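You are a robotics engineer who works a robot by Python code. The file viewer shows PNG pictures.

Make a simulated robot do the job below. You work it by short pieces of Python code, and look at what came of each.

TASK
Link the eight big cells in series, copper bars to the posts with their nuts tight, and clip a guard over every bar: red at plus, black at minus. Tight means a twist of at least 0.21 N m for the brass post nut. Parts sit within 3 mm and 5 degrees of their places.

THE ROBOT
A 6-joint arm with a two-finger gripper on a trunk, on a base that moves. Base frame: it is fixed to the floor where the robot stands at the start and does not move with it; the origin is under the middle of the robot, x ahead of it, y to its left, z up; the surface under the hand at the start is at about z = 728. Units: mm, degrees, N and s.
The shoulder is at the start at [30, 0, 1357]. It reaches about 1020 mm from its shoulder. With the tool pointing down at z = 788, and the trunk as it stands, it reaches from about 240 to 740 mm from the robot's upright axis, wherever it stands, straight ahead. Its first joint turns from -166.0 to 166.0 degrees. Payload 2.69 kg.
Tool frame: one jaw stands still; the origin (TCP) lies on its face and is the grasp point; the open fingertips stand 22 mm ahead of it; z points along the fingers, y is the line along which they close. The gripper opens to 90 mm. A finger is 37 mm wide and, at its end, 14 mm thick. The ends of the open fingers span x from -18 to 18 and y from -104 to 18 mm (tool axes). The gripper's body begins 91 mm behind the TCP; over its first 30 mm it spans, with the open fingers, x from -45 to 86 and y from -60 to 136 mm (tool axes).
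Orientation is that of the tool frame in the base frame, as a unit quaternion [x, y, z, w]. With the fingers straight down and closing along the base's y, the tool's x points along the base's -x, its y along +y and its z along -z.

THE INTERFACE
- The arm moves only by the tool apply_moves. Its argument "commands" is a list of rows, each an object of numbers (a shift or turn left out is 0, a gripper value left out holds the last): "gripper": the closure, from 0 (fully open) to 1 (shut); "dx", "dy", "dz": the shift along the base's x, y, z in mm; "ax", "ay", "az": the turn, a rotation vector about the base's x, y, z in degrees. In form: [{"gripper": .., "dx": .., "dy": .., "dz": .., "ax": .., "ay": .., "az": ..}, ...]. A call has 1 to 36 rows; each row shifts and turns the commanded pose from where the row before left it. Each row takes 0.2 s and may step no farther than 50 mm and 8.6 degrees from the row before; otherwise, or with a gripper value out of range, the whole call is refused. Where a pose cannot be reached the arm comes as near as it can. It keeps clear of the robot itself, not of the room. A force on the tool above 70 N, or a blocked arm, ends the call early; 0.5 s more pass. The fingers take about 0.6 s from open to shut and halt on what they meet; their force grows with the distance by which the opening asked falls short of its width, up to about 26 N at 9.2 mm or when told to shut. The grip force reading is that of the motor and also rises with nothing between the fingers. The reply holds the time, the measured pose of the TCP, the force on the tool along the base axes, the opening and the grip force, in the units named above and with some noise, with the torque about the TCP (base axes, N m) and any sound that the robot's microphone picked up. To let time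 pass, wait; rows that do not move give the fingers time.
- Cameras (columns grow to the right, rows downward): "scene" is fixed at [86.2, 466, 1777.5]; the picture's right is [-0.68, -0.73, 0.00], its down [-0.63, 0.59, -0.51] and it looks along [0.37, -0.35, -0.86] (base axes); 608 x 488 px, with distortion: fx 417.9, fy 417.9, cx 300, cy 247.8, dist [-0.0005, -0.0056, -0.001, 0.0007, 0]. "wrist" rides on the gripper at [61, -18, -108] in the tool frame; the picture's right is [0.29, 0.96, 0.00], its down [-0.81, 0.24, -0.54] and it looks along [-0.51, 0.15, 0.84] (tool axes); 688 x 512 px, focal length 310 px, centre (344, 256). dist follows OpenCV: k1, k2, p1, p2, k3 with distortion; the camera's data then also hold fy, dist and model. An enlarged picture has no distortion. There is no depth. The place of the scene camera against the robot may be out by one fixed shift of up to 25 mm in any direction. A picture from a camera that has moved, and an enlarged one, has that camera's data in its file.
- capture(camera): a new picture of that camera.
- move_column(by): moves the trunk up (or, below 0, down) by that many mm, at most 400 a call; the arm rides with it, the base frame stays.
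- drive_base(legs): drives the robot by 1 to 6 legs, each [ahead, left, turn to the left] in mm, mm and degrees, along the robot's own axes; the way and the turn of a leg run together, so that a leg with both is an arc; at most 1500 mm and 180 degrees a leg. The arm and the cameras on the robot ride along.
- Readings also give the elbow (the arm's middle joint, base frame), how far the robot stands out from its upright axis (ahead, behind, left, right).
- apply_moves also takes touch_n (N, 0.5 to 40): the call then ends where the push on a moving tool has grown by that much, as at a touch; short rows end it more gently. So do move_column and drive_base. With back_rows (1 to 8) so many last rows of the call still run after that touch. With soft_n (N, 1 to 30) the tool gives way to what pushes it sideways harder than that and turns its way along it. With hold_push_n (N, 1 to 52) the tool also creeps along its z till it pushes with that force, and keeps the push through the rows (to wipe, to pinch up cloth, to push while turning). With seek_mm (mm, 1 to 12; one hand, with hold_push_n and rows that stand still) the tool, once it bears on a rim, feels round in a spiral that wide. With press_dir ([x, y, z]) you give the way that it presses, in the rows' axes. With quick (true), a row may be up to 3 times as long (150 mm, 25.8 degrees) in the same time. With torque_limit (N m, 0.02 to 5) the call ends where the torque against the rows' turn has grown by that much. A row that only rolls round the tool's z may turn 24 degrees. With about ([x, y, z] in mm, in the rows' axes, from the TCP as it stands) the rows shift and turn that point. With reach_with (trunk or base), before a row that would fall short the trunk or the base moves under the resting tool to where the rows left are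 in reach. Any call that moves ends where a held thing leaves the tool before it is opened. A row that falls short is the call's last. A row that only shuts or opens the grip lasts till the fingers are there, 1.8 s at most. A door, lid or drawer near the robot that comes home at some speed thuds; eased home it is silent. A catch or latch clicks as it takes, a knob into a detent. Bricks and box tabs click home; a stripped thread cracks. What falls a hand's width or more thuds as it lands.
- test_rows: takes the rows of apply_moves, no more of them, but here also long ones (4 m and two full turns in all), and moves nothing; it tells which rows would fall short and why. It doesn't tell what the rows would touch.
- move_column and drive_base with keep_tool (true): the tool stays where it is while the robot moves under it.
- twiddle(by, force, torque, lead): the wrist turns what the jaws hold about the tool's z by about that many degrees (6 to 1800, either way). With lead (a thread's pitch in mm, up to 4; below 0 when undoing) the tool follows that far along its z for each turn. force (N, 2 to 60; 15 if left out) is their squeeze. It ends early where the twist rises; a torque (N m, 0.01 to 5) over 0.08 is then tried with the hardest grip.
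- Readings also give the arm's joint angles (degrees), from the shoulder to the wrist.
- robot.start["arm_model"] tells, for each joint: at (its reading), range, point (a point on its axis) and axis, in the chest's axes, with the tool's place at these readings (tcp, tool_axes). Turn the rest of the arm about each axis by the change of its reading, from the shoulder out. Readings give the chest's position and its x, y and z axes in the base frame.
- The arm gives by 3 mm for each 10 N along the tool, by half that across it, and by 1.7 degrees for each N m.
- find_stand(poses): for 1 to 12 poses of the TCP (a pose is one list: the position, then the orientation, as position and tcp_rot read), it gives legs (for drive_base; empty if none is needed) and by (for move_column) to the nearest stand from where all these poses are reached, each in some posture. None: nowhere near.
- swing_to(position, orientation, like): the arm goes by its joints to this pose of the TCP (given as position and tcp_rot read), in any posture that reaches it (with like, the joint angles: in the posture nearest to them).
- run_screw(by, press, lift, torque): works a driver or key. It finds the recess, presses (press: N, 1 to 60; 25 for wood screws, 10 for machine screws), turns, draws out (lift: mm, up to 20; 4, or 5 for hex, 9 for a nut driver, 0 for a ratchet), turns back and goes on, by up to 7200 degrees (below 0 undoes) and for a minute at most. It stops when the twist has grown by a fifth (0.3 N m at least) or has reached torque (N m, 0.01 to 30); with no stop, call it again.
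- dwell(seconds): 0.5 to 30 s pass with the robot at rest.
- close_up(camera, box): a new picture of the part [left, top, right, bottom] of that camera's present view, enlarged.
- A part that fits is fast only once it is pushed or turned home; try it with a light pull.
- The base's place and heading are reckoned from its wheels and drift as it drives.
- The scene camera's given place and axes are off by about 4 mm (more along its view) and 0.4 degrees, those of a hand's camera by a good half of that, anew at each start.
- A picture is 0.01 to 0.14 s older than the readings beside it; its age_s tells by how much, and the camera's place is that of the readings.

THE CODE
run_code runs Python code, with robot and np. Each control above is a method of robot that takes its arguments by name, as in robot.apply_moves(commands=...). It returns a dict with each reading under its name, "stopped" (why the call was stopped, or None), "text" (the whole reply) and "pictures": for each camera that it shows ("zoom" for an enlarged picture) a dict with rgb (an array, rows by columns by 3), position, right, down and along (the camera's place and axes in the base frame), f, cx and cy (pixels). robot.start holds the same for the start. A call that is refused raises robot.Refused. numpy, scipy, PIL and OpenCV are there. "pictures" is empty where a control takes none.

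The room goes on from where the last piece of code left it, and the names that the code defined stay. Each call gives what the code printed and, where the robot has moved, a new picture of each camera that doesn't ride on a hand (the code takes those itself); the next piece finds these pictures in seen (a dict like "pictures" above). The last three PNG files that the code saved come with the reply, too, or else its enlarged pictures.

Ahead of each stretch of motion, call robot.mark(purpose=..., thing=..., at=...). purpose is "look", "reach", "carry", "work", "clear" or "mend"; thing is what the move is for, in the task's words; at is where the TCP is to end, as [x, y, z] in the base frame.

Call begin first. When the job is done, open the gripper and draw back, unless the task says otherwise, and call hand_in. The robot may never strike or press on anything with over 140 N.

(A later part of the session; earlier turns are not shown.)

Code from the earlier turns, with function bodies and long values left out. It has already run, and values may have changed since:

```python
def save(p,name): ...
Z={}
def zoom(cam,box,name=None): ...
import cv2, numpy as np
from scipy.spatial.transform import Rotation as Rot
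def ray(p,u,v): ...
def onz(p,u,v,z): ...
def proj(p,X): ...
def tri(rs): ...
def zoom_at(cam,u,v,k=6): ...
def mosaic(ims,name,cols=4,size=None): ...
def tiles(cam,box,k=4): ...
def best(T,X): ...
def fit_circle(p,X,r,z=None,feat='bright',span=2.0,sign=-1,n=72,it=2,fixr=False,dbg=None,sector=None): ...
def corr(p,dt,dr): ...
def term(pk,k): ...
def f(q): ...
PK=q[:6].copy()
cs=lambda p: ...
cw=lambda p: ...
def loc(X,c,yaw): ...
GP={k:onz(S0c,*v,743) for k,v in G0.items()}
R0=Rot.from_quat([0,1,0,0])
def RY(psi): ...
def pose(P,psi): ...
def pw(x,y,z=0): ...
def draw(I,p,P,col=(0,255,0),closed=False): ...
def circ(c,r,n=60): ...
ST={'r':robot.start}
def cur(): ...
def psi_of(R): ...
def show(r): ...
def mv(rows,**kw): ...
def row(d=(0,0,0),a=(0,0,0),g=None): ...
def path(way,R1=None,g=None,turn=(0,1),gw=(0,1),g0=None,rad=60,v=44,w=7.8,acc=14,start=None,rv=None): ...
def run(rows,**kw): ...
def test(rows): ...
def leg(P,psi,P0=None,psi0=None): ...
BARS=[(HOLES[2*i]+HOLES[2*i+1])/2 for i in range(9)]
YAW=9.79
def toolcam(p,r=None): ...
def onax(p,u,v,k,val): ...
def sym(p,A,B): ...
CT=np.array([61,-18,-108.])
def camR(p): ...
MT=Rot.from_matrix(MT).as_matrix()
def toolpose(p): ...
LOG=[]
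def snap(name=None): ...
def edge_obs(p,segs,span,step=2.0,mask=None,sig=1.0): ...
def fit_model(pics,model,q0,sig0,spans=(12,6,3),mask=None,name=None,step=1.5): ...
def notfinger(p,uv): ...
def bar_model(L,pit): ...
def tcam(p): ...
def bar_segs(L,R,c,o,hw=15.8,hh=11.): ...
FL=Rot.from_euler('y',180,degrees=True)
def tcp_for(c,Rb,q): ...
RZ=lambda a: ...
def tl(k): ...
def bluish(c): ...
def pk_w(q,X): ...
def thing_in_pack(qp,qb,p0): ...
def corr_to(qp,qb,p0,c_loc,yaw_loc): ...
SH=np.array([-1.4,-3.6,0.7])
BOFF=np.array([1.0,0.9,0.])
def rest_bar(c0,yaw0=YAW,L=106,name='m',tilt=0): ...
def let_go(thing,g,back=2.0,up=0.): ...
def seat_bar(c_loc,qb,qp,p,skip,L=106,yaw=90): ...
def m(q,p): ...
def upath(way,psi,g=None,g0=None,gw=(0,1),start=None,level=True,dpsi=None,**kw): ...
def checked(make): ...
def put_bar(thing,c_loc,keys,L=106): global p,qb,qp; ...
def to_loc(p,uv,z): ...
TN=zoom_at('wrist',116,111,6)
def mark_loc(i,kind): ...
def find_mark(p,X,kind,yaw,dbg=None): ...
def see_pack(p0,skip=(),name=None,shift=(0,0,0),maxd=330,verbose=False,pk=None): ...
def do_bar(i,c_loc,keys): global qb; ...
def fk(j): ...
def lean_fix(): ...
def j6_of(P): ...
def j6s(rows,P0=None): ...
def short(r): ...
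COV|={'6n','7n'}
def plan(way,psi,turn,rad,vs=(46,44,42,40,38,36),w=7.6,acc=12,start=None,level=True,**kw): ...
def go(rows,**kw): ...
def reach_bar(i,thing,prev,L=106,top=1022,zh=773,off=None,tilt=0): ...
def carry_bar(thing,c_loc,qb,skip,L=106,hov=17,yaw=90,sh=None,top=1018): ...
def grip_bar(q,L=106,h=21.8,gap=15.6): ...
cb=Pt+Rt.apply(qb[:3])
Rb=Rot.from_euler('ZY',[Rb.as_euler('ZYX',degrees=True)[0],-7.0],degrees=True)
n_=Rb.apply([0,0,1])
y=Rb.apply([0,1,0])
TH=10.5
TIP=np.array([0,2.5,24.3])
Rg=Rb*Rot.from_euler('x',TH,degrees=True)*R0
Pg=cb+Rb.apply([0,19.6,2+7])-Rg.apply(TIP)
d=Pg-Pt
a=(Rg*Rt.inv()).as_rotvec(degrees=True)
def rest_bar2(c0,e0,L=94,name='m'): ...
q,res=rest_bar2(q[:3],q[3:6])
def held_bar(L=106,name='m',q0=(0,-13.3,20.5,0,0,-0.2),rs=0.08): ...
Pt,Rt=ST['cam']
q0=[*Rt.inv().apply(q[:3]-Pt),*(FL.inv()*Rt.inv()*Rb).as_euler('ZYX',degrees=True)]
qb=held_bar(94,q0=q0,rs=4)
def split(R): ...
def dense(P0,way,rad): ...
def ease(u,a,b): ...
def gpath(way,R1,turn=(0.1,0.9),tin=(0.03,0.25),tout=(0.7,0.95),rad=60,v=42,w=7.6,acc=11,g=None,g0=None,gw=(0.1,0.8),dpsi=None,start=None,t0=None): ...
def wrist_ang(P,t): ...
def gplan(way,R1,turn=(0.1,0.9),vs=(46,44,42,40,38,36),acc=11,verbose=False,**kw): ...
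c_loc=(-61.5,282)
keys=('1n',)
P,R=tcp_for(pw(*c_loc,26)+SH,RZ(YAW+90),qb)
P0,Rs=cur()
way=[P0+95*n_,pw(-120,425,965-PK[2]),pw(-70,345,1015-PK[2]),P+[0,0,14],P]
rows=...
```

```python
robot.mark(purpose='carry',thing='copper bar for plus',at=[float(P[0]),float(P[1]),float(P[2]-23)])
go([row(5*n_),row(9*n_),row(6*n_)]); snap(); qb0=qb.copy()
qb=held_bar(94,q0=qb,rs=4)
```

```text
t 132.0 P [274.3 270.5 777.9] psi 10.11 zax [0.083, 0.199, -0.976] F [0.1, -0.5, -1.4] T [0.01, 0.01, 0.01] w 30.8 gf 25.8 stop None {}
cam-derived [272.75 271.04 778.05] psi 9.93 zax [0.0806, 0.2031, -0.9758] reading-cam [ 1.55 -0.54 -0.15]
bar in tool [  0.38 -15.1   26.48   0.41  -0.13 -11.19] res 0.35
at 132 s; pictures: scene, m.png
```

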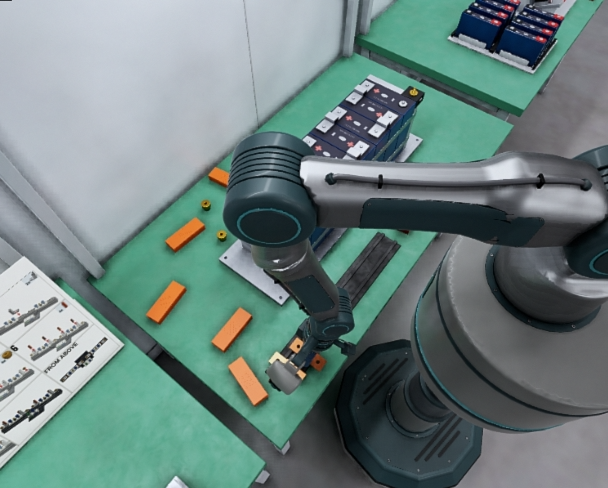

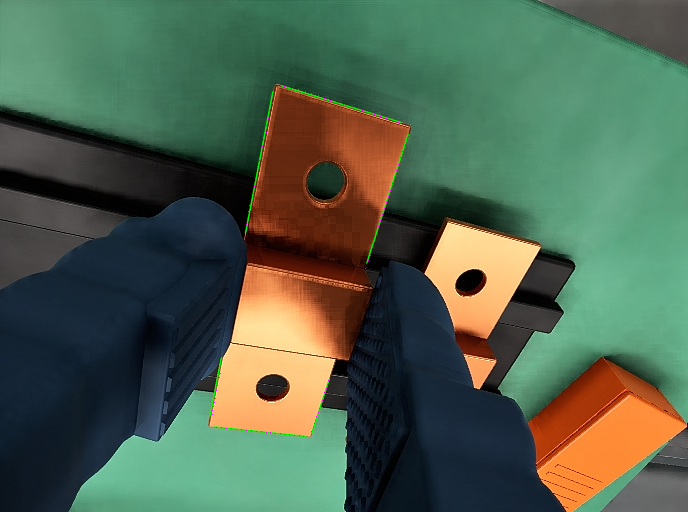

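```python
qb=qb0.copy(); P0,Rs=cur()
way=[P0+78*n_,pw(-120,425,965-PK[2]),pw(-70,345,1015-PK[2]),P+[0,0,14],P]
rows=gplan(way,R,turn=(0.17,0.9),tin=(0.0,0.24),tout=(0.56,0.92),rad=(55,50,35,10),acc=9,w=7.0,vs=(42,40,38,36,34),verbose=True)
r=run(rows); p=snap('w'); print(short(r),r['joint angles']); assert not r['stopped'] and not short(r)
qb=held_bar(94,q0=qb,rs=1); qp=see_pack(p,skip=keys,shift=SH,name='z'); print(thing_in_pack(qp,qb,p))
```

```text
rows 20 j6 margin 1.3
[[-32.3 -31.  -27.2 -19.2 -11.4  -6.9  -4.   -1.3   1.3   3.9   6.3   8.7  12.4  16.4  20.7  25.4  29.9  32.7  33.1  32.3  31.6]
 [  4.8   4.4   3.3   1.7   0.4   0.    0.    0.    0.    0.    0.    0.    0.4   0.7   1.1   1.2   1.2   0.9   0.4   0.1   0.1]]
t 136.5 P [483.7 128.  999.4] psi 99.88 zax [-0.193, -0.05, -0.98] F [-0.6, -0.1, -1.1] T [0.02, -0.03, 0.02] w 30.5 gf 25.2 stop None {}
cam-derived [482.96 127.77 998.38] psi 99.72 zax [-0.1968, -0.0502, -0.9792] reading-cam [0.74 0.23 1.02]
[] [-15.7, 52.6, 0.0, 106.9, 0.6, 31.9, -84.5]
bar in tool [  0.21 -15.01  25.91   0.53   0.87 -10.96] res 0.22
pack [ 602.16 -139.12  942.42    9.86   -0.     -0.03] chi 0.15 ['x1', 'm1', 'v1']
(array([-62.26, 282.65,  27.73]), array([90.55,  1.66,  0.74]))
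at 137 s; pictures: scene, w.png, m.png, z.png
```

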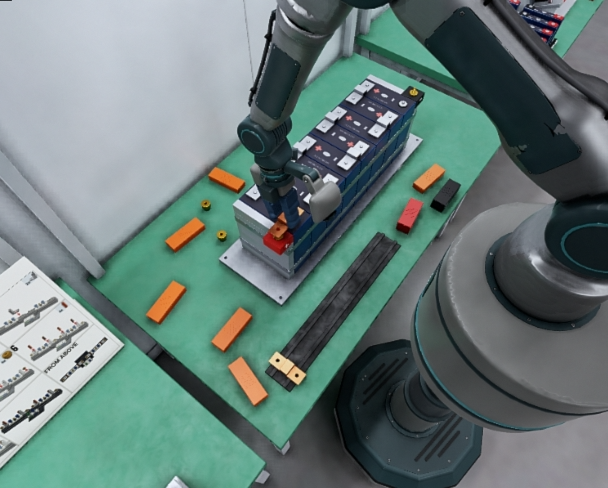

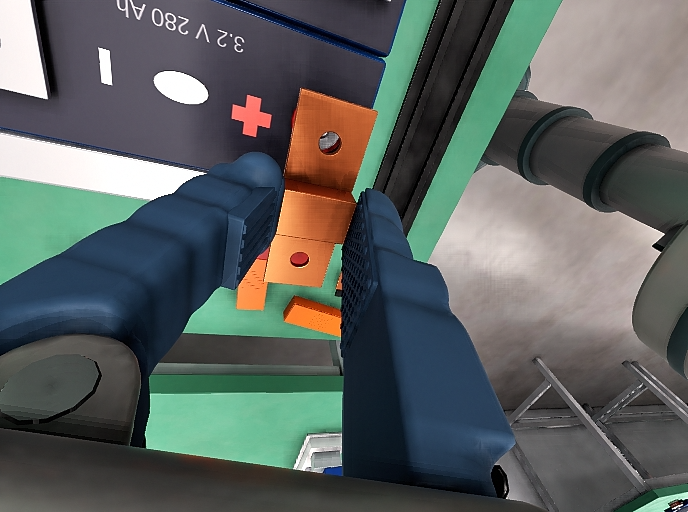

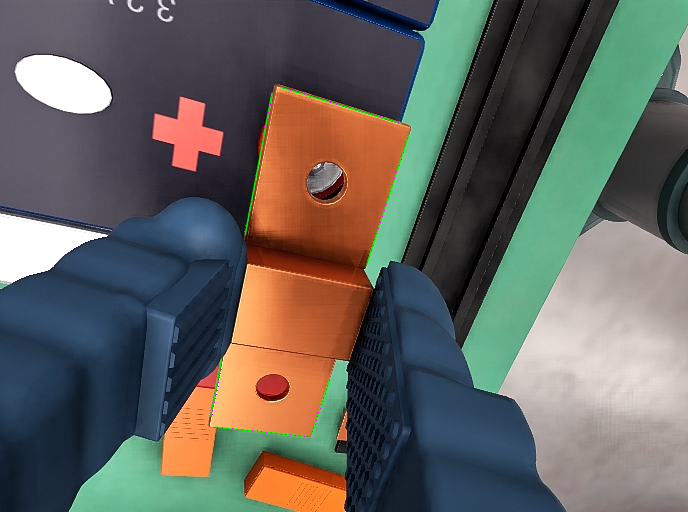

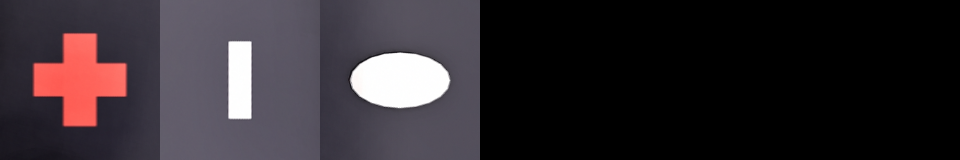

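```python
qb=np.array([0.22,-14.96,26.9,0.45,-0.3,-11.1]); print(thing_in_pack(qp,qb,p))
d,a=corr_to(qp,qb,p,[*c_loc,20.5],90); print(d,a)
mv([row(d*[0.8,0.8,0.55],a*0.8),row(d*[0.2,0.2,0.45],a*0.2)]); p=snap()
qp=see_pack(p,skip=keys,shift=qp[:3]-PK[:3]); c,e=thing_in_pack(qp,qb,p); print(c,e)
zoom('scene',[250,200,320,256],'z')
assert np.hypot(*(c[:2]-c_loc))<1.5
d,a=corr_to(qp,qb,p,[*c_loc,3],90); print(d,a); rest=-d[2]+2
rows=[row([d[0],d[1],-1.0],[0,0,a[2]])]+[row((0,0,-s*(rest-1)/18.5)) for s in(2,2.5,3,2.5,2.5,2,1.5,1.3,1.2)]
mv(rows,touch_n=3); p=snap('w')
qb2=held_bar(94,q0=qb,rs=1); qp=see_pack(p,skip=keys,shift=qp[:3]-PK[:3]); print('SEATED?',thing_in_pack(qp,qb,p))
```

```text
(array([-62.51, 282.62,  26.77]), array([90.24,  0.53,  0.59]))
[ 0.85 -0.72 -6.36] [ 0.63 -0.49 -0.24]
t 137.2 P [484.5 127.5 992.8] psi 99.41 zax [-0.186, -0.038, -0.982] F [-0.2, 0.0, -0.9] T [-0.01, 0.0, 0.04] w 30.5 gf 25.9 stop None {}
cam-derived [483.06 128.47 992.29] psi 99.18 zax [-0.1886, -0.0385, -0.9813] reading-cam [ 1.44 -0.97  0.51]
pack [ 600.69 -138.08  942.26    9.74    0.01   -0.  ] chi 0.11 ['x1', 'm1', 'v1']
[-61.35 282.06  20.77] [89.83  0.07 -0.02]
[ -0.12  -0.15 -17.77] [0.07 0.03 0.17]
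t 140.0 P [485.6 129.1 974.8] psi 99.75 zax [-0.189, -0.041, -0.981] F [0.7, -0.3, -0.3] T [-0.03, -0.03, -0.02] w 30.5 gf 26.0 stop stopped in row 10: the force on the tool changed by as much as was asked; the commanded pose now lies on the row's line, as far along as the tool got {}
cam-derived [484.71 129.39 975.7 ] psi 99.74 zax [-0.1886, -0.0405, -0.9812] reading-cam [ 0.89 -0.29 -0.9 ]
bar in tool [  0.23 -15.01  25.51   0.32  -0.8  -11.39] res 0.24
pack [ 602.76 -137.82  943.64    9.81   -0.02    0.05] chi 0.21 ['x1', 'm1', 'v1']
SEATED? (array([-61.3 , 282.94,   2.54]), array([90.31,  0.14,  0.04]))
at 140 s; pictures: scene, z.png, w.png, m.png
```

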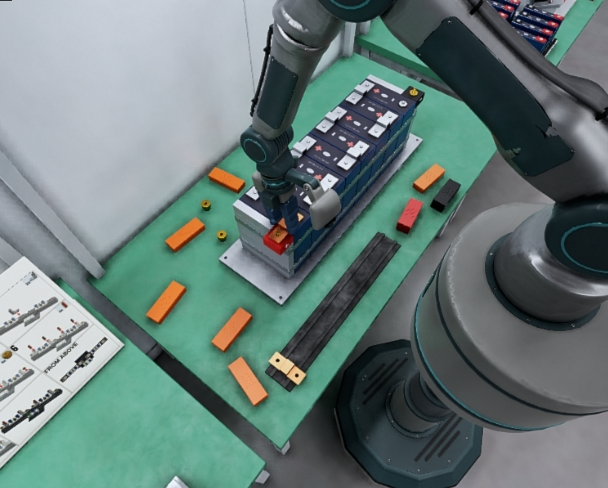

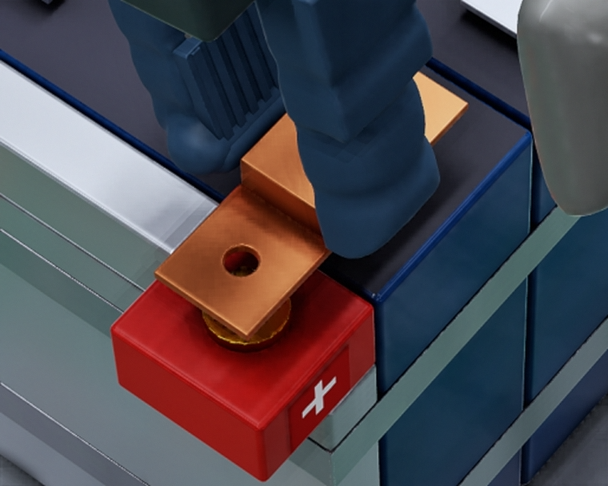

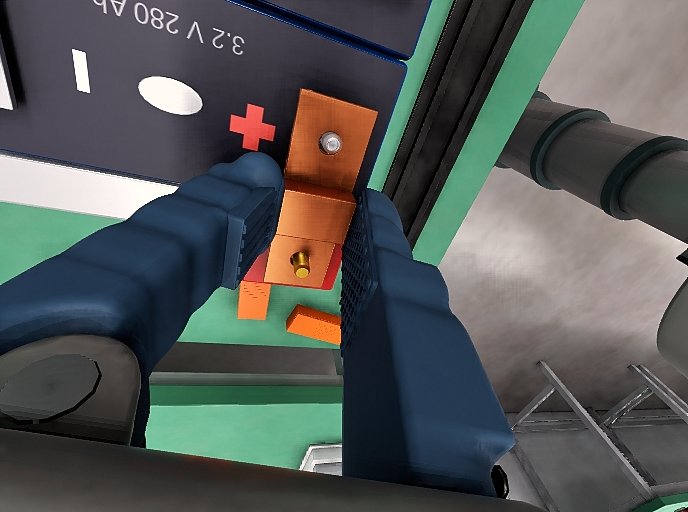

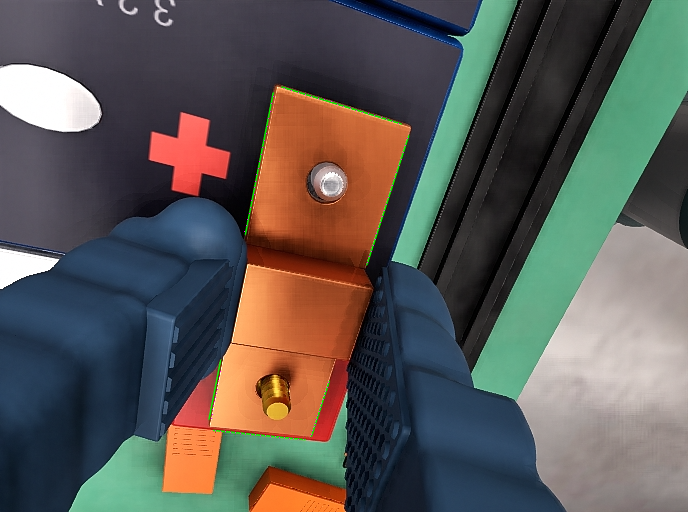

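```python
COV|={'1n'}
P0,Rs=cur(); robot.mark(purpose='clear',thing='copper bar for plus',at=[float(P0[0]),float(P0[1]),float(P0[2]+25)])
yy=Rs.apply([0,1,0])*[1,1,0]
go([row(g=0.56),row(2.0*yy+[0,0,1]),row((0,0,9))])
TH=4.5; c0=BARS[8]+BOFF; Rb=RZ(YAW); Rg=Rb*Rot.from_euler('x',TH,degrees=True)*R0
tgt=c0+Rb.apply([0,19,16])-Rg.apply(TIP); P0,Rs=cur(); l0=loc(P0,PK[:3],YAW); print(tgt,l0)
robot.mark(purpose='reach',thing='copper bar for minus',at=[float(tgt[0]),float(tgt[1]),float(tgt[2]-19)])
way=[P0+[0,0,42],pw(-150,320,1020-PK[2]),pw(-255,430,900-PK[2]),tgt+[0,0,50],tgt]
rows=gplan(way,Rg,turn=(0.08,0.75),tin=(0.05,0.22),tout=(0.65,0.92),rad=(25,50,60,30),verbose=True)
go(rows); p=snap('w'); print(ST['r']['joint angles'])
q,res=rest_bar2(c0,[YAW,0,0]); Pt,Rt=ST['cam']; print('tip in bar',Rb.inv().apply(Pt+Rt.apply(TIP)-q[:3]),(Rb.inv()*Rt*R0.inv()).as_euler('ZYX',degrees=True))
zoom('scene',[240,195,320,259],'z')
```

```text
t 141.4 P [481.6 128.1 985.3] psi 99.75 zax [-0.189, -0.041, -0.981] F [-0.1, 0.0, -0.1] T [0.02, 0.02, -0.02] w 39.5 gf 0.1 stop None {}
[288.91 333.53 774.1 ] [-73.98 280.13  42.73]
rows 20 j6 margin 1.1
[[ 29.7  30.6  30.8  24.6  16.2   9.1   6.3   3.6   1.2  -1.1  -3.3  -5.4  -7.4  -8.9  -9.7 -10.   -9.2  -8.8  -9.   -9.3  -9.4]
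 [  0.6   0.6   0.6   0.6   0.3   0.    0.    0.    0.    0.    0.    0.    0.    0.    0.2   1.2   2.4   3.2   3.4   3.4   3.4]]
t 145.9 P [288.4 333.7 772.2] psi 9.52 zax [-0.008, 0.076, -0.997] F [0.6, -0.3, 0.7] T [0.0, -0.01, -0.02] w 39.5 gf 0.0 stop None {}
cam-derived [288.67 333.03 772.99] psi 9.46 zax [-0.0124, 0.0778, -0.9969] reading-cam [-0.27  0.67 -0.79]
[-50.4, 79.9, 0.0, 106.2, -18.8, -9.7, 59.6]
bar at rest [291.83 319.11 733.65   9.98   0.26   0.03] res 0.13
tip in bar [-0.71 18.66 15.31] [-0.33 -0.03  4.52]
at 146 s; pictures: scene, w.png, m.png, z.png
```

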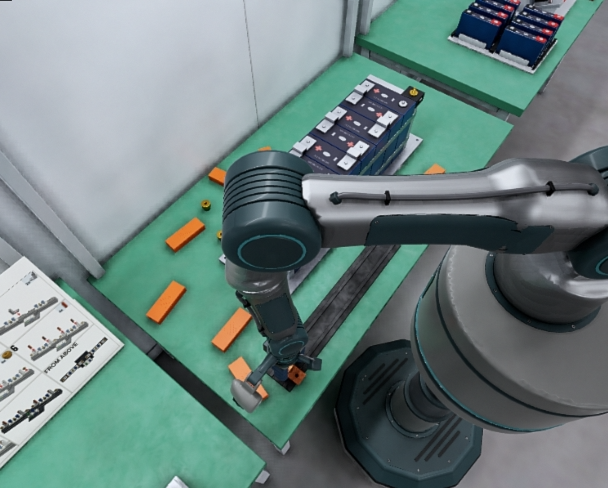

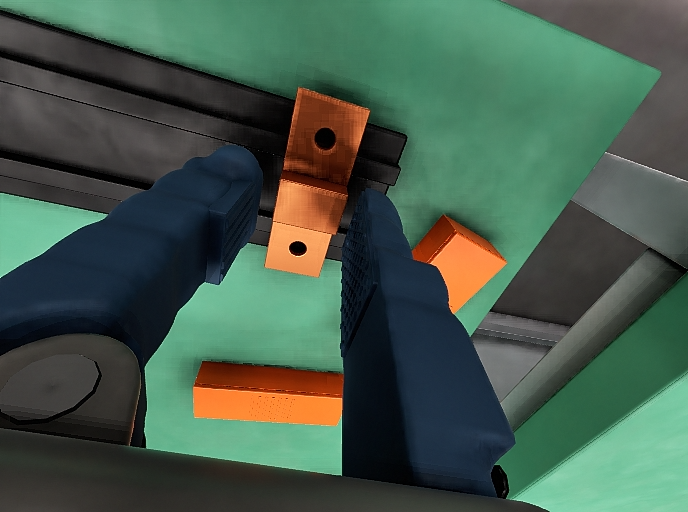

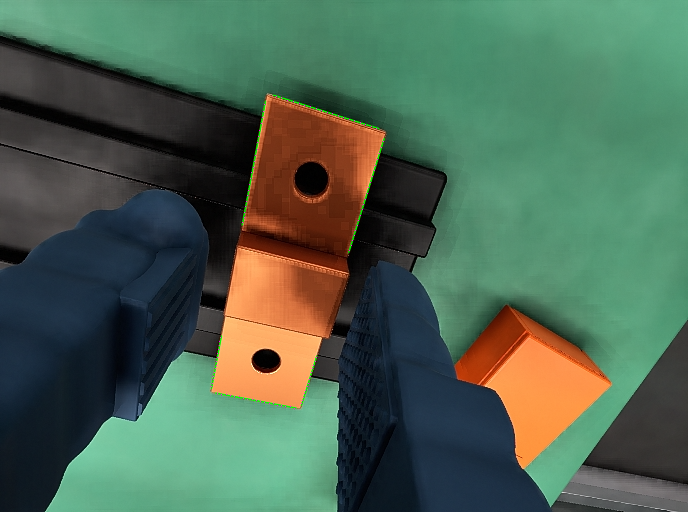

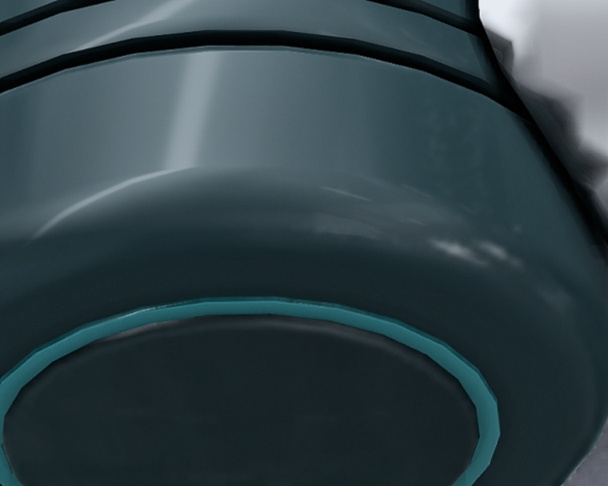

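```python
Rb=RZ(q[3]); y=Rb.apply([0,1,0]); d=Rb.apply([0.7,0.5,0])
mv([row(d+[0,0,-4],[0,0,0.4]),row((0,0,-4.5)),row((0,0,-4)),row((0,0,-2.5)),row((0,0,-1.5)),row((0,0,-1.2)),row((0,0,-1.2)),row((0,0,-1.0))],touch_n=2.5); snap()
q,res=rest_bar2(q[:3],q[3:6]); Pt,Rt=ST['cam']; print('tip in bar',Rb.inv().apply(Pt+Rt.apply(TIP)-q[:3]))
mv([row(-1.3*y,g=0.66),row(g=1.0),row(g=1.0)]); snap('w')
Pt,Rt=ST['cam']; q0=[*Rt.inv().apply(q[:3]-Pt),*(FL.inv()*Rt.inv()*Rb).as_euler('ZYX',degrees=True)]; print(np.array(q0))
qb=held_bar(94,q0=q0,rs=3)
SHN=np.array([3.0,-1.4,0.3]); c_loc=(-61.5,-282); keys=('8n',)
P,R=tcp_for(pw(*c_loc,26)+SHN,RZ(YAW-90),qb); P0,Rs=cur(); print(P,split(R),loc(P0,PK[:3],YAW))
way=[P0+[0,0,50],pw(-240,330,885-PK[2]),pw(-225,0,900-PK[2]),pw(-150,-250,1015-PK[2]),P+[0,0,22],P]
rows=gplan(way,R,turn=(0.25,0.9),tin=(0.03,0.2),tout=(0.72,0.95),rad=(30,70,100,50,18),acc=10,vs=(44,42,40,38),verbose=True)
```

```text
t 148.0 P [289.8 334.7 753.1] psi 10.10 zax [-0.011, 0.075, -0.997] F [-0.6, -1.0, 0.0] T [0.0, -0.01, -0.03] w 39.5 gf 0.0 stop None {}
cam-derived [288.64 333.34 753.48] psi 9.93 zax [-0.0134, 0.0754, -0.9971] reading-cam [ 1.16  1.36 -0.38]
bar at rest [290.95 318.86 733.31   9.93   0.13   0.05] res 0.12
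tip in bar [ 0.23 19.01 -3.86]
t 148.8 P [290.3 332.  754.2] psi 10.11 zax [-0.013, 0.075, -0.997] F [0.6, 0.6, 0.7] T [0.06, 0.03, 0.0] w 31.5 gf 25.2 stop None {}
cam-derived [288.36 332.83 753.9 ] psi 9.89 zax [-0.0162, 0.0747, -0.9971] reading-cam [ 1.94 -0.83  0.3 ]
[ -0.22 -15.74  19.45   0.11  -0.17  -4.38]
bar in tool [  0.22 -14.06  18.99   0.05  -0.17  -4.74] res 0.12
[ 604.81 -423.29  988.95] (array([ 0.97, -4.64,  0.  ]), np.float64(-80.25062621169914)) [-227.82  513.59 -188.37]
rows 28 j6 margin 2.1
[[ -9.3  -9.3  -9.1  -9.4 -11.2 -12.8 -14.3 -16.2 -17.7 -18.5 -18.5 -17.7 -16.  -13.6 -10.5  -6.7  -2.1   2.9   8.2  13.7  18.5  23.2  28.   33.2  37.6  41.2
   44.3  44.8  44.5]
 [  3.3   3.3   3.3   2.9   2.1   1.1   0.2   0.    0.    0.    0.    0.    0.    0.    0.    0.    0.    0.    0.    0.    0.5   1.2   2.    2.8   3.4   3.7
    3.6   3.6   3.6]]
at 149 s; pictures: scene, w.png, m.png
```

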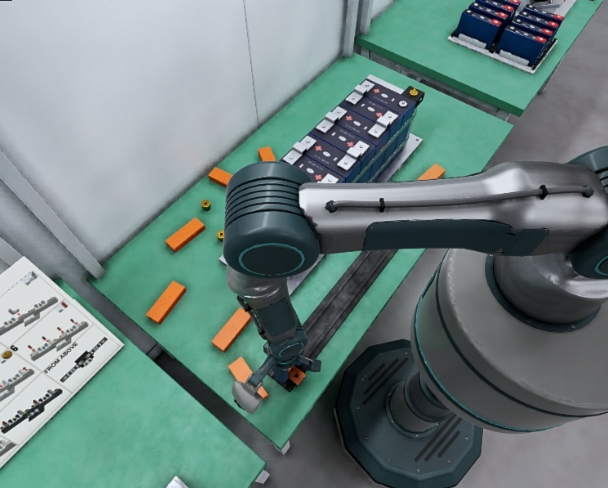

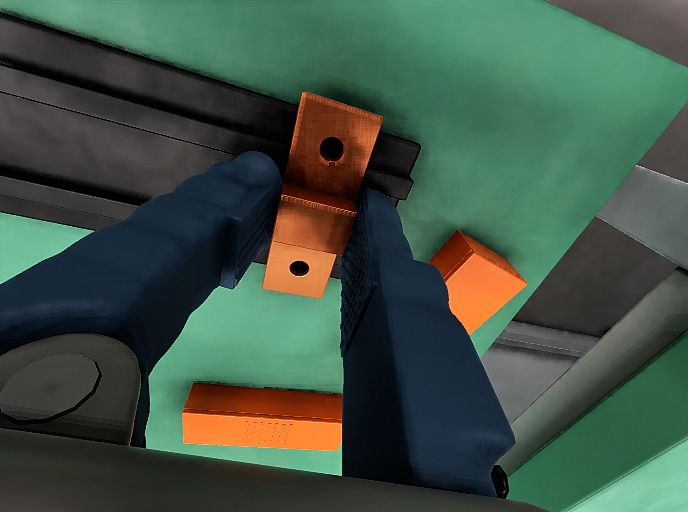

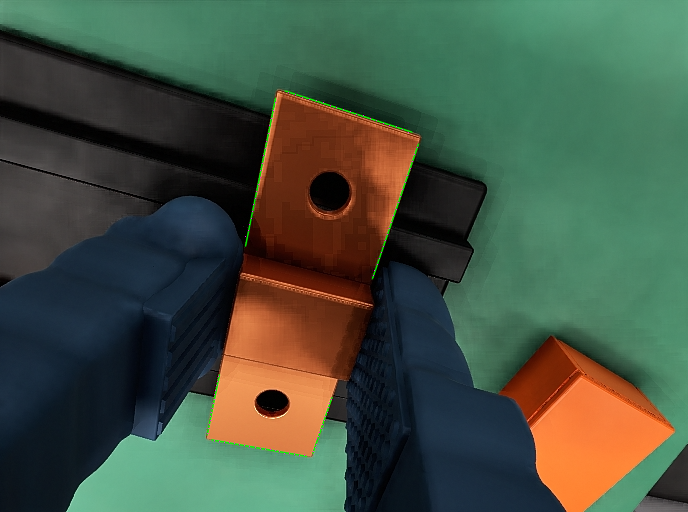

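```python
robot.mark(purpose='carry',thing='copper bar for minus',at=[float(P[0]),float(P[1]),float(P[2]-23)])
r=run(rows); p=snap('w'); print(short(r),r['joint angles']); assert not r['stopped'] and not short(r)
qb0=qb.copy(); qb=held_bar(94,q0=qb,rs=1); qp=see_pack(p,skip=keys,shift=SHN,name='z'); print(thing_in_pack(qp,qb,p))
```

```text
t 155.6 P [ 604.7 -423.4  988.3] psi -80.02 zax [0.08, 0.008, -0.997] F [-0.4, 0.4, -1.1] T [-0.01, -0.05, 0.0] w 31.5 gf 25.4 stop None {}
cam-derived [ 604.04 -423.21  988.14] psi -80.18 zax [0.0783, 0.0124, -0.9969] reading-cam [ 0.66 -0.19  0.16]
[] [37.4, 70.2, 0.0, 62.9, 4.7, 43.5, 39.4]
bar in tool [ -0.32 -14.09  19.44   0.15   0.39  -4.84] res 0.21
pack [ 605.55 -136.32  942.85    9.75    0.01    0.  ] chi 0.1 ['x8', 'm8', 'v8']
(array([ -62.56, -282.85,   24.8 ]), array([-89.74,   0.31,  -0.29]))
at 156 s; pictures: scene, w.png, m.png, z.png
```

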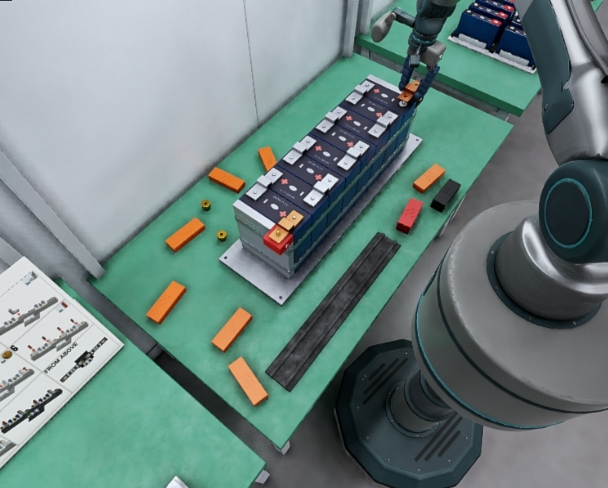

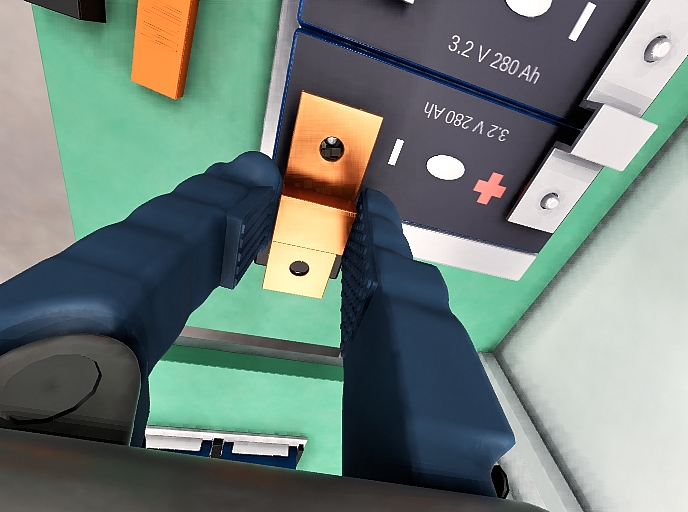

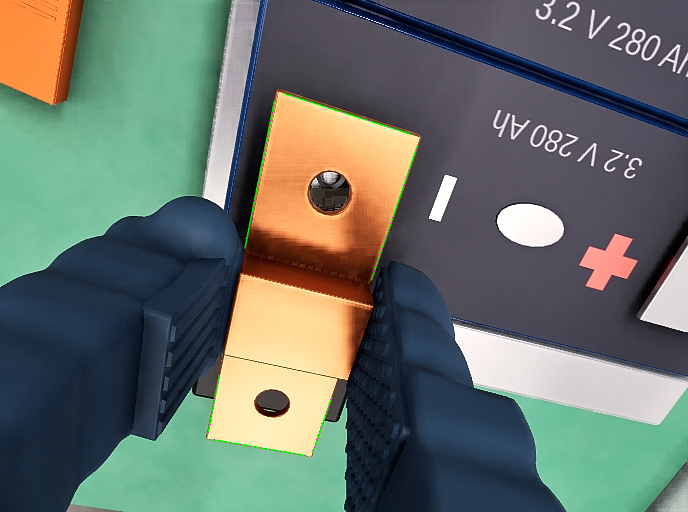

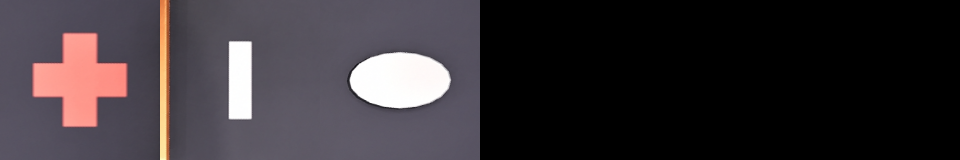

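```python
qb=np.array([0.15,-14.07,19.1,0.1,0.0,-4.75]); print(thing_in_pack(qp,qb,p))
d,a=corr_to(qp,qb,p,[*c_loc,20.3],-90); print(d,a)
mv([row(d*[0.8,0.8,0.55],a*0.8),row(d*[0.2,0.2,0.45],a*0.2)]); p=snap()
qp=see_pack(p,skip=keys,shift=qp[:3]-PK[:3]); c,e=thing_in_pack(qp,qb,p); print(c,e)
assert np.hypot(*(c[:2]-c_loc))<1.5
d,a=corr_to(qp,qb,p,[*c_loc,3],-90); print(d,a); rest=-d[2]+2
rows=[row([d[0],d[1],-1.0],[0,0,a[2]])]+[row((0,0,-s*(rest-1)/18.5)) for s in(2,2.5,3,2.5,2.5,2,1.5,1.3,1.2)]
mv(rows,touch_n=3); p=snap('w')
qb2=held_bar(94,q0=qb,rs=1); qp=see_pack(p,skip=keys,shift=qp[:3]-PK[:3]); print('SEATED?',thing_in_pack(qp,qb,p))
```

```text
(array([ -62.56, -282.38,   25.14]), array([-89.82,  -0.08,  -0.2 ]))
[ 0.93  0.48 -4.8 ] [ 0.11 -0.18 -0.18]
t 156.3 P [ 604.6 -422.4  982. ] psi -80.57 zax [0.081, 0.018, -0.997] F [0.6, 0.8, -1.7] T [-0.03, 0.01, 0.01] w 31.5 gf 26.2 stop None {}
cam-derived [ 604.77 -422.75  982.82] psi -80.66 zax [0.0821, 0.0198, -0.9964] reading-cam [-0.17  0.35 -0.82]
pack [ 606.24 -135.41  943.22    9.72    0.01   -0.01] chi 0.16 ['x8', 'm8', 'v8']
[ -62.37 -282.61   19.32] [-90.28   0.36   0.09]
[  0.75   0.93 -16.34] [-0.37  0.03  0.28]
t 158.6 P [ 607.  -421.2  965.6] psi -79.99 zax [0.082, 0.02, -0.996] F [0.8, 0.3, -0.8] T [-0.01, -0.02, 0.06] w 31.5 gf 26.1 stop None {}
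cam-derived [ 605.57 -421.37  965.01] psi -80.11 zax [0.0808, 0.0218, -0.9965] reading-cam [1.43 0.17 0.59]
bar in tool [ -0.29 -14.1   19.29   0.15   0.34  -4.72] res 0.11
pack [ 605.67 -135.14  942.5     9.82    0.03    0.04] chi 0.18 ['x8', 'm8', 'v8']
SEATED? (array([ -61.35, -281.72,    2.46]), array([-89.83,   0.39,   0.06]))
at 159 s; pictures: scene, w.png, m.png
```

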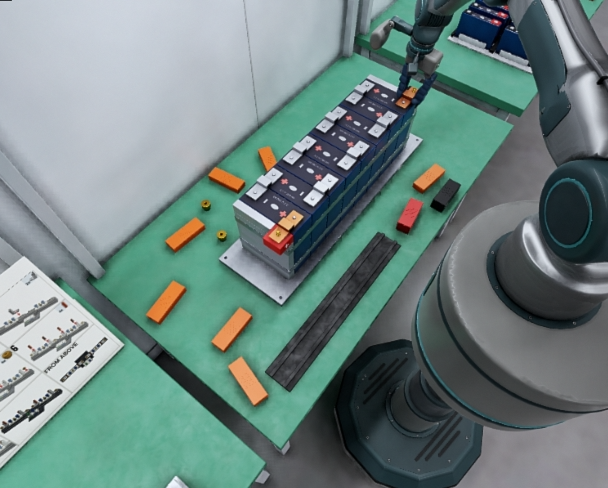

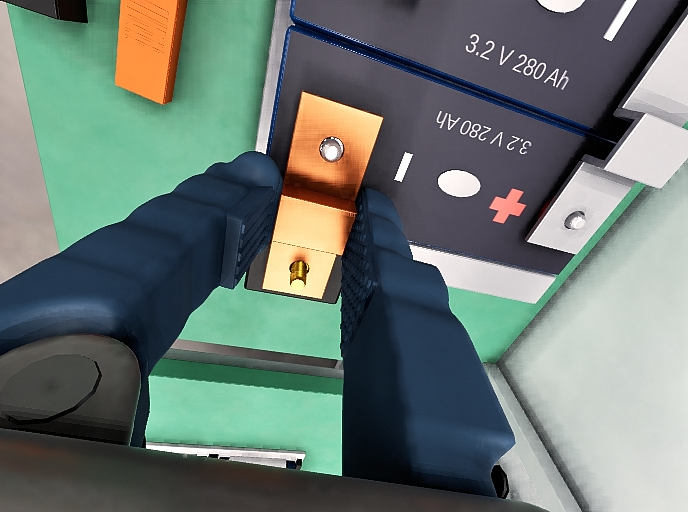

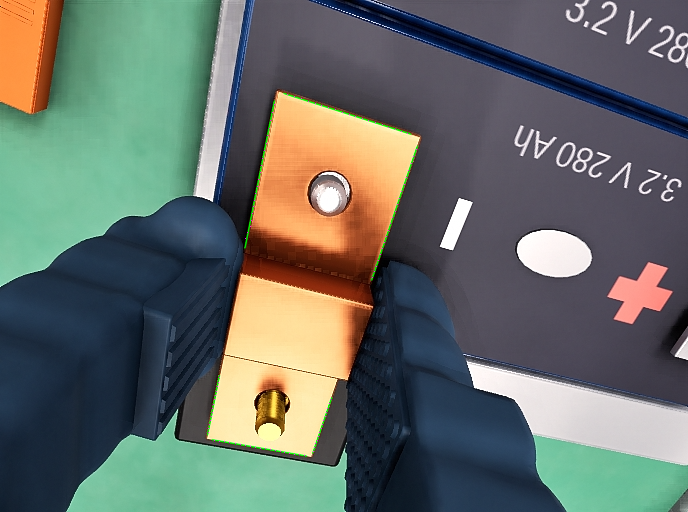

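```python
COV|={'8n'}
gz=cs(zoom_at('scene',205,206,6)); gz2=cs(zoom_at('scene',221,236,6))
tn=corr(TN,PK[:3]-np.array([601.3,-137.9,943.1]),[0,0,0])
X,e=tri([ray(cs(Z['g']),255,161.5),ray(tn,317,266)]); print(X,e)
N1=X.copy()
def drawnut(p,X,r1=12.2,h1=11,r2=9,h2=22,k=2,box=130):
    c=proj(p,X-[0,0,8]); I=cv2.resize(np.clip(p['rgb']*1.4,0,255).astype(np.uint8),None,fx=k,fy=k,interpolation=cv2.INTER_CUBIC)
    q=dict(p); q['f']=p['f']*k; q['cx']=p['cx']*k+(k-1)/2; q['cy']=p['cy']*k+(k-1)/2
    draw(I,q,circ(X,r1),(255,0,0)); draw(I,q,circ(X-[0,0,h1],r1),(255,0,255)); draw(I,q,circ(X-[0,0,h2],r2),(0,0,255)); draw(I,q,circ(X,4),(255,255,255))
    return cv2.getRectSubPix(I,(600,600),(float(c[0]*k),float(c[1]*k)))
mosaic([drawnut(tn,X),drawnut(gz,X,k=6)],'m',2)
```

```text
[823.4  174.13 745.78] [np.float64(0.23520076789143662), np.float64(0.23520076789158859)]
at 159 s; pictures: m.png
```

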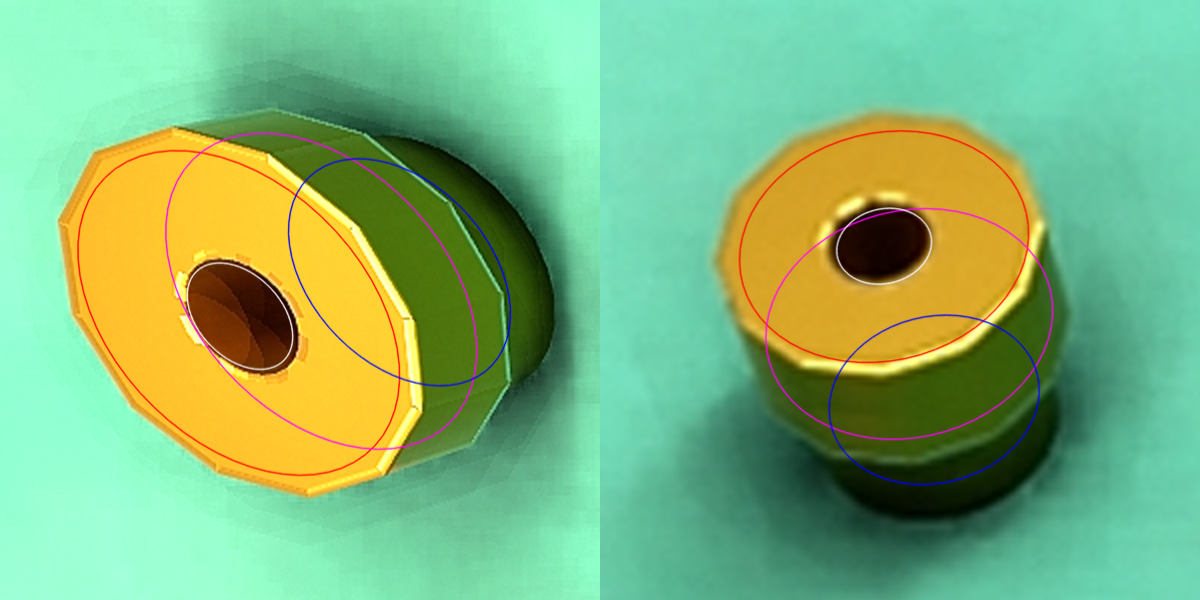

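```python
mosaic([drawnut(tn,X,13.8,13.3,10,26),drawnut(gz,X,13.8,13.3,10,26,k=6)],'m',2)
V=np.array([onz(tn,*uv,X[2]-0.3) for uv in[(225.5,219),(243,184),(284,171.5),(331,185),(374,222),(402,267),(407,311),(389,345),(351,355),(305,343),(261,312),(232,265)]])-X
print(np.hypot(V[:,0],V[:,1]),np.degrees(np.arctan2(V[:,1],V[:,0])),V.mean(0))
g2=cs(Z['g']); N2=onz(g2,365.5,374.5,X[2]); print(N2,loc(N2,PK[:3],YAW))
mosaic([drawnut(gz2,N2,13.8,13.3,10,26,k=6)],'z',1)
```

```text
[13.74 13.79 13.8  13.92 13.69 14.   14.03 14.14 13.8  13.76 14.1  13.85] [  -3.58  -33.85  -65.72  -95.01 -125.17 -154.28  177.04  146.81  116.94   86.59   56.79   26.29] [-0.17  0.01 -0.3 ]
[703.2  205.07 745.78] [ 157.48  318.3  -196.79]
at 159 s; pictures: m.png, z.png
```

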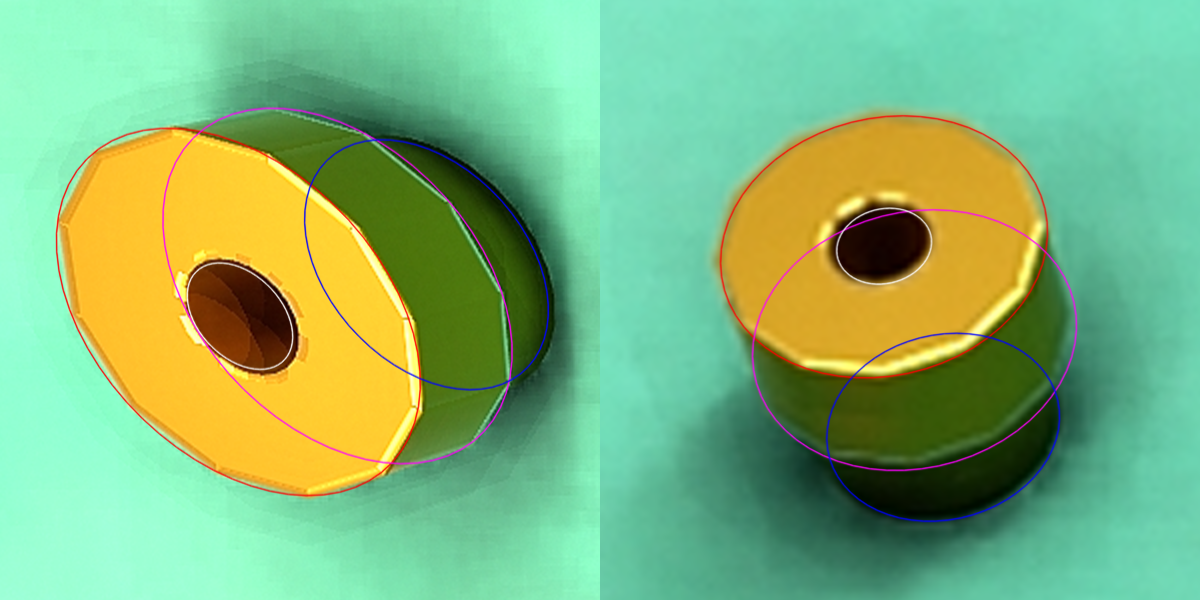

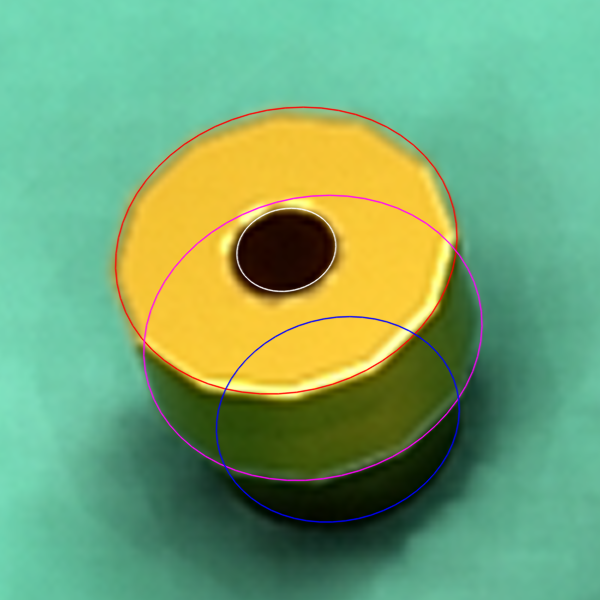

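```python
def cam_from(P,R):
    M=R.as_matrix()@MT; return dict(position=P+R.apply(CT),right=M[:,0],down=M[:,1],along=M[:,2],f=310.,cx=344.,cy=256.)
for want,uvs in(([482.96,127.77,998.38],[(688,236),(660,262),(640,292),(634,315),(645,345),(686,385),(640,205),(600,215)]),([503.8,-8.13,968.76],[(688,402),(655,415),(630,442),(623,470),(632,500)])):
    L_=min(LOG,key=lambda l:np.linalg.norm(l[0]-want)); c_=cam_from(L_[0],L_[1])
    for uv in uvs:
        o,d=ray(c_,*uv); t=-(o[:2]@d[:2])/(d[:2]@d[:2]); X=o+t*d; rr=np.hypot(*X[:2])
        s=np.sqrt(max(175**2-rr**2,0))/np.hypot(*d[:2]); print(uv,'closest r %.0f z %.0f'%(rr,X[2]),'on r=175: z %.0f / %.0f'%((o+(t-s)*d)[2],(o+(t+s)*d)[2]))
for k,v in {**GP,'N1':N1,'N2':N2}.items():
    sh=np.array([148,20]); rho=np.hypot(*(v[:2]-sh)); print(k,round(rho),[round(np.hypot(rho+20,1357-d-985)) for d in(120,150,180)])
```

```text
(688, 236) closest r 37 z 857 on r=175: z 935 / 779
(660, 262) closest r 78 z 860 on r=175: z 931 / 788
(640, 292) closest r 121 z 876 on r=175: z 930 / 821
(634, 315) closest r 148 z 896 on r=175: z 933 / 859
(645, 345) closest r 168 z 931 on r=175: z 948 / 915
(686, 385) closest r 173 z 983 on r=175: z 989 / 977
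(640, 205) closest r 27 z 785 on r=175: z 887 / 683
(600, 215) closest r 62 z 752 on r=175: z 859 / 644
(688, 402) closest r 59 z 860 on r=175: z 927 / 793
(655, 415) closest r 96 z 862 on r=175: z 922 / 803
(630, 442) closest r 136 z 883 on r=175: z 924 / 843
(623, 470) closest r 160 z 909 on r=175: z 932 / 886
(632, 500) closest r 170 z 937 on r=175: z 948 / 925
o1 512 [588, 576, 565]
o2 697 [760, 750, 742]
o3 719 [781, 772, 764]
o4 684 [748, 738, 730]
o5 644 [710, 700, 691]
o6 461 [543, 529, 517]
o7 430 [516, 502, 489]
red 355 [452, 435, 421]
black 455 [538, 524, 512]
N1 693 [756, 747, 738]
N2 585 [656, 645, 635]
at 159 s; pictures: none, as the robot has not moved
```

```python
P0,Rs=cur(); robot.mark(purpose='clear',thing='copper bar for minus',at=[float(P0[0]),float(P0[1]),float(P0[2]+25)])
yy=Rs.apply([0,1,0])*[1,1,0]
go([row(g=0.57),row(2.0*yy+[0,0,1]),row((0,0,9))])
DRV=np.array([128.,22,0]); PSN=-62
over=N2+RY(PSN).apply([0,17,0]); pre=over-DRV; pre[2]=1035; P0,Rs=cur(); print(pre,loc(pre,PK[:3],YAW))
robot.mark(purpose='reach',thing='brass nut for plus',at=[float(over[0]),float(over[1]),752.])
go(gplan([P0+[0,0,62],pre],RY(PSN),turn=(0.1,0.9),tin=(0.05,0.3),rad=45,acc=13))
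zoom('scene',[370,70,440,126],'z')
r=robot.drive_base(legs=[[float(DRV[0]),float(DRV[1]),0]]); ST['r']=r; print(r['text']); p=snap('w')
```

```text
t 160.1 P [ 608.7 -422.   973.6] psi -79.99 zax [0.085, 0.02, -0.996] F [0.2, -0.5, 0.5] T [0.02, 0.01, -0.01] w 38.4 gf 0.1 stop None {}
[ 590.21  191.05 1035.  ] [ 43.75 323.7   92.43]
rows 17 j6 margin 9.0
t 164.5 P [ 589.1  191.6 1036.3] psi -62.26 zax [0.0, -0.007, -1.0] F [-0.1, 0.1, 0.0] T [-0.01, 0.04, -0.05] w 38.4 gf 0.0 stop None {}
t: 166.0
position: [713.7, 212.1, 1039.7]
tcp_rot: [0.517, 0.856, -0.003, 0.003]
wrist_force: [-0.5, 0.4, -0.4]
wrist_torque: [0.02, -0.05, -0.02]
grip_width: 38.4
gripper_force: 0.1
joint angles: [-19.1, 52.7, 0.0, 94.1, -0.9, 33.1, 82.2]
elbow: [485.8, 134.7, 1573.9]
trunk travel left (down, up): [-425.0, 115.0]
robot x, y, heading: [128.9, 20.5, -0.1]
stands out: [737.0, 270.0, 290.0, 270.0]
chest position: [131.9, 23.0, 1356.2]
chest axes: [[1.0, -0.0009, -0.0024], [0.0009, 1.0, -0.001], [0.0024, 0.001, 1.0]]
cam-derived [ 716.06  211.51 1038.82] psi -62.38 zax [0.004, -0.0073, -1.0] reading-cam [-2.36  0.59  0.88]
at 166 s; pictures: scene, z.png, w.png
```

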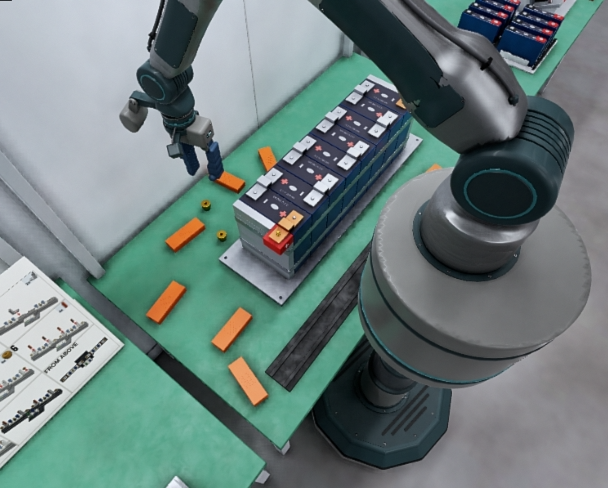

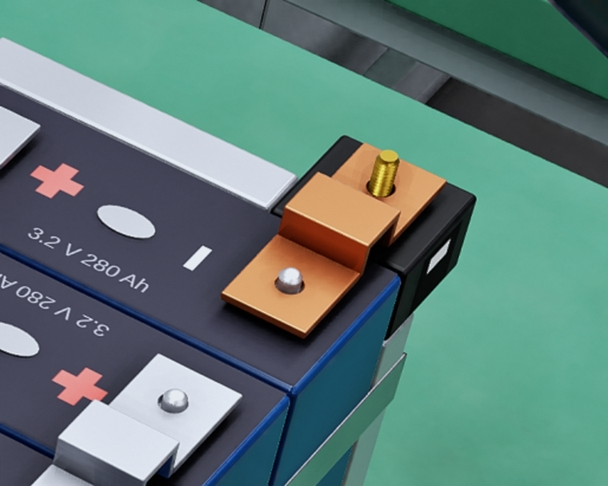

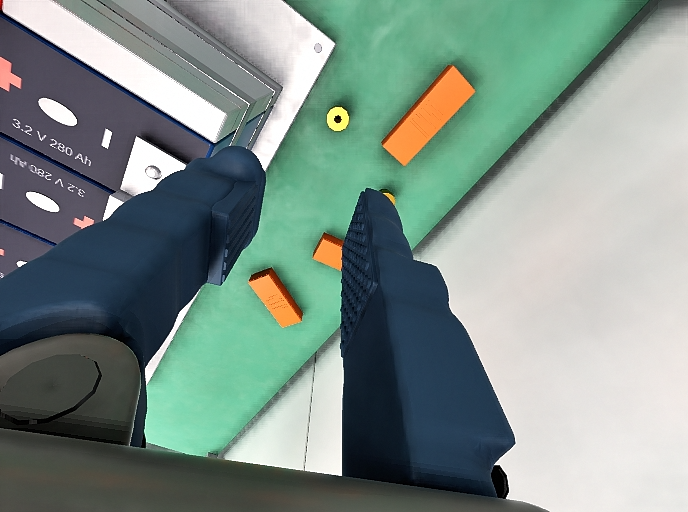

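```python
qp=see_pack(p,shift=SHN,maxd=400); print('shift now',qp[:3]-PK[:3], 'at cell 1:',pk_w(qp,[0,250,0])-pw(0,250,0))
def nut_segs(q,p,lower=False):
    a=np.radians(q[3]+15+30*np.arange(13)); R=Rot.from_rotvec([q[4],q[5],0],degrees=True)
    V=R.apply(np.stack([13.9*np.cos(a),13.9*np.sin(a),-0.25+0*a],1))+q[:3]; o=p['position']
    S=[]
    for i in range(12):
        A,B=V[i],V[i+1]; S.append((A+0.12*(B-A),B-0.12*(B-A)))
    return S
def fit_nut(p,X0,name='m',ang0=None,sig=(3,3,2),spans=None,mask=notfinger):
    """top face centre and the direction of a flat's normal (mod 30)"""
    X,r_,res=fit_circle(p,X0,4.3,feat='gray',sign=1,span=3.5,it=4); sc=p['f']/np.linalg.norm(X-p['position']); C=[]
    for a0 in((0,10,20) if ang0 is None else (ang0,)):
        q,res=fit_model([p],nut_segs,[*X,a0,0,0],[*sig,10,0.3,0.3],spans=spans or (1.3*sc,0.7*sc,0.4*sc),mask=mask,step=0.6); C.append((res,q))
    res,q=min(C,key=lambda c:c[0])
    q,res=fit_model([p],nut_segs,q,[*sig,10,0.3,0.3],spans=(0.4*sc,),mask=mask,step=0.6,name=name)
    print('nut',q,'flat %.1f'%(q[3]%30),'res %.2f'%res,'hole',X,round(r_,2)); return q
pz=zoom_at('wrist',338,119,6); X0=onz(p,338,119,N2[2]); print(X0-N2)
qn=fit_nut(pz,X0)
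TG=tiles('wrist',[230,50,490,340],3)
```

```text
pack [ 609.38 -135.24  941.93    9.94    0.01    0.02] chi 0.26 ['m1', 'v1', 'v2']
shift now [ 7.25  0.14 -0.64] at cell 1: [ 6.61  0.02 -0.56]
[7.01 0.95 0.  ]
nut [711.23 204.   733.56  10.6    0.04  -0.01] flat 10.6 res 0.27 hole [709.88 205.69 745.78] 4.69
at 166 s; pictures: m.png
```

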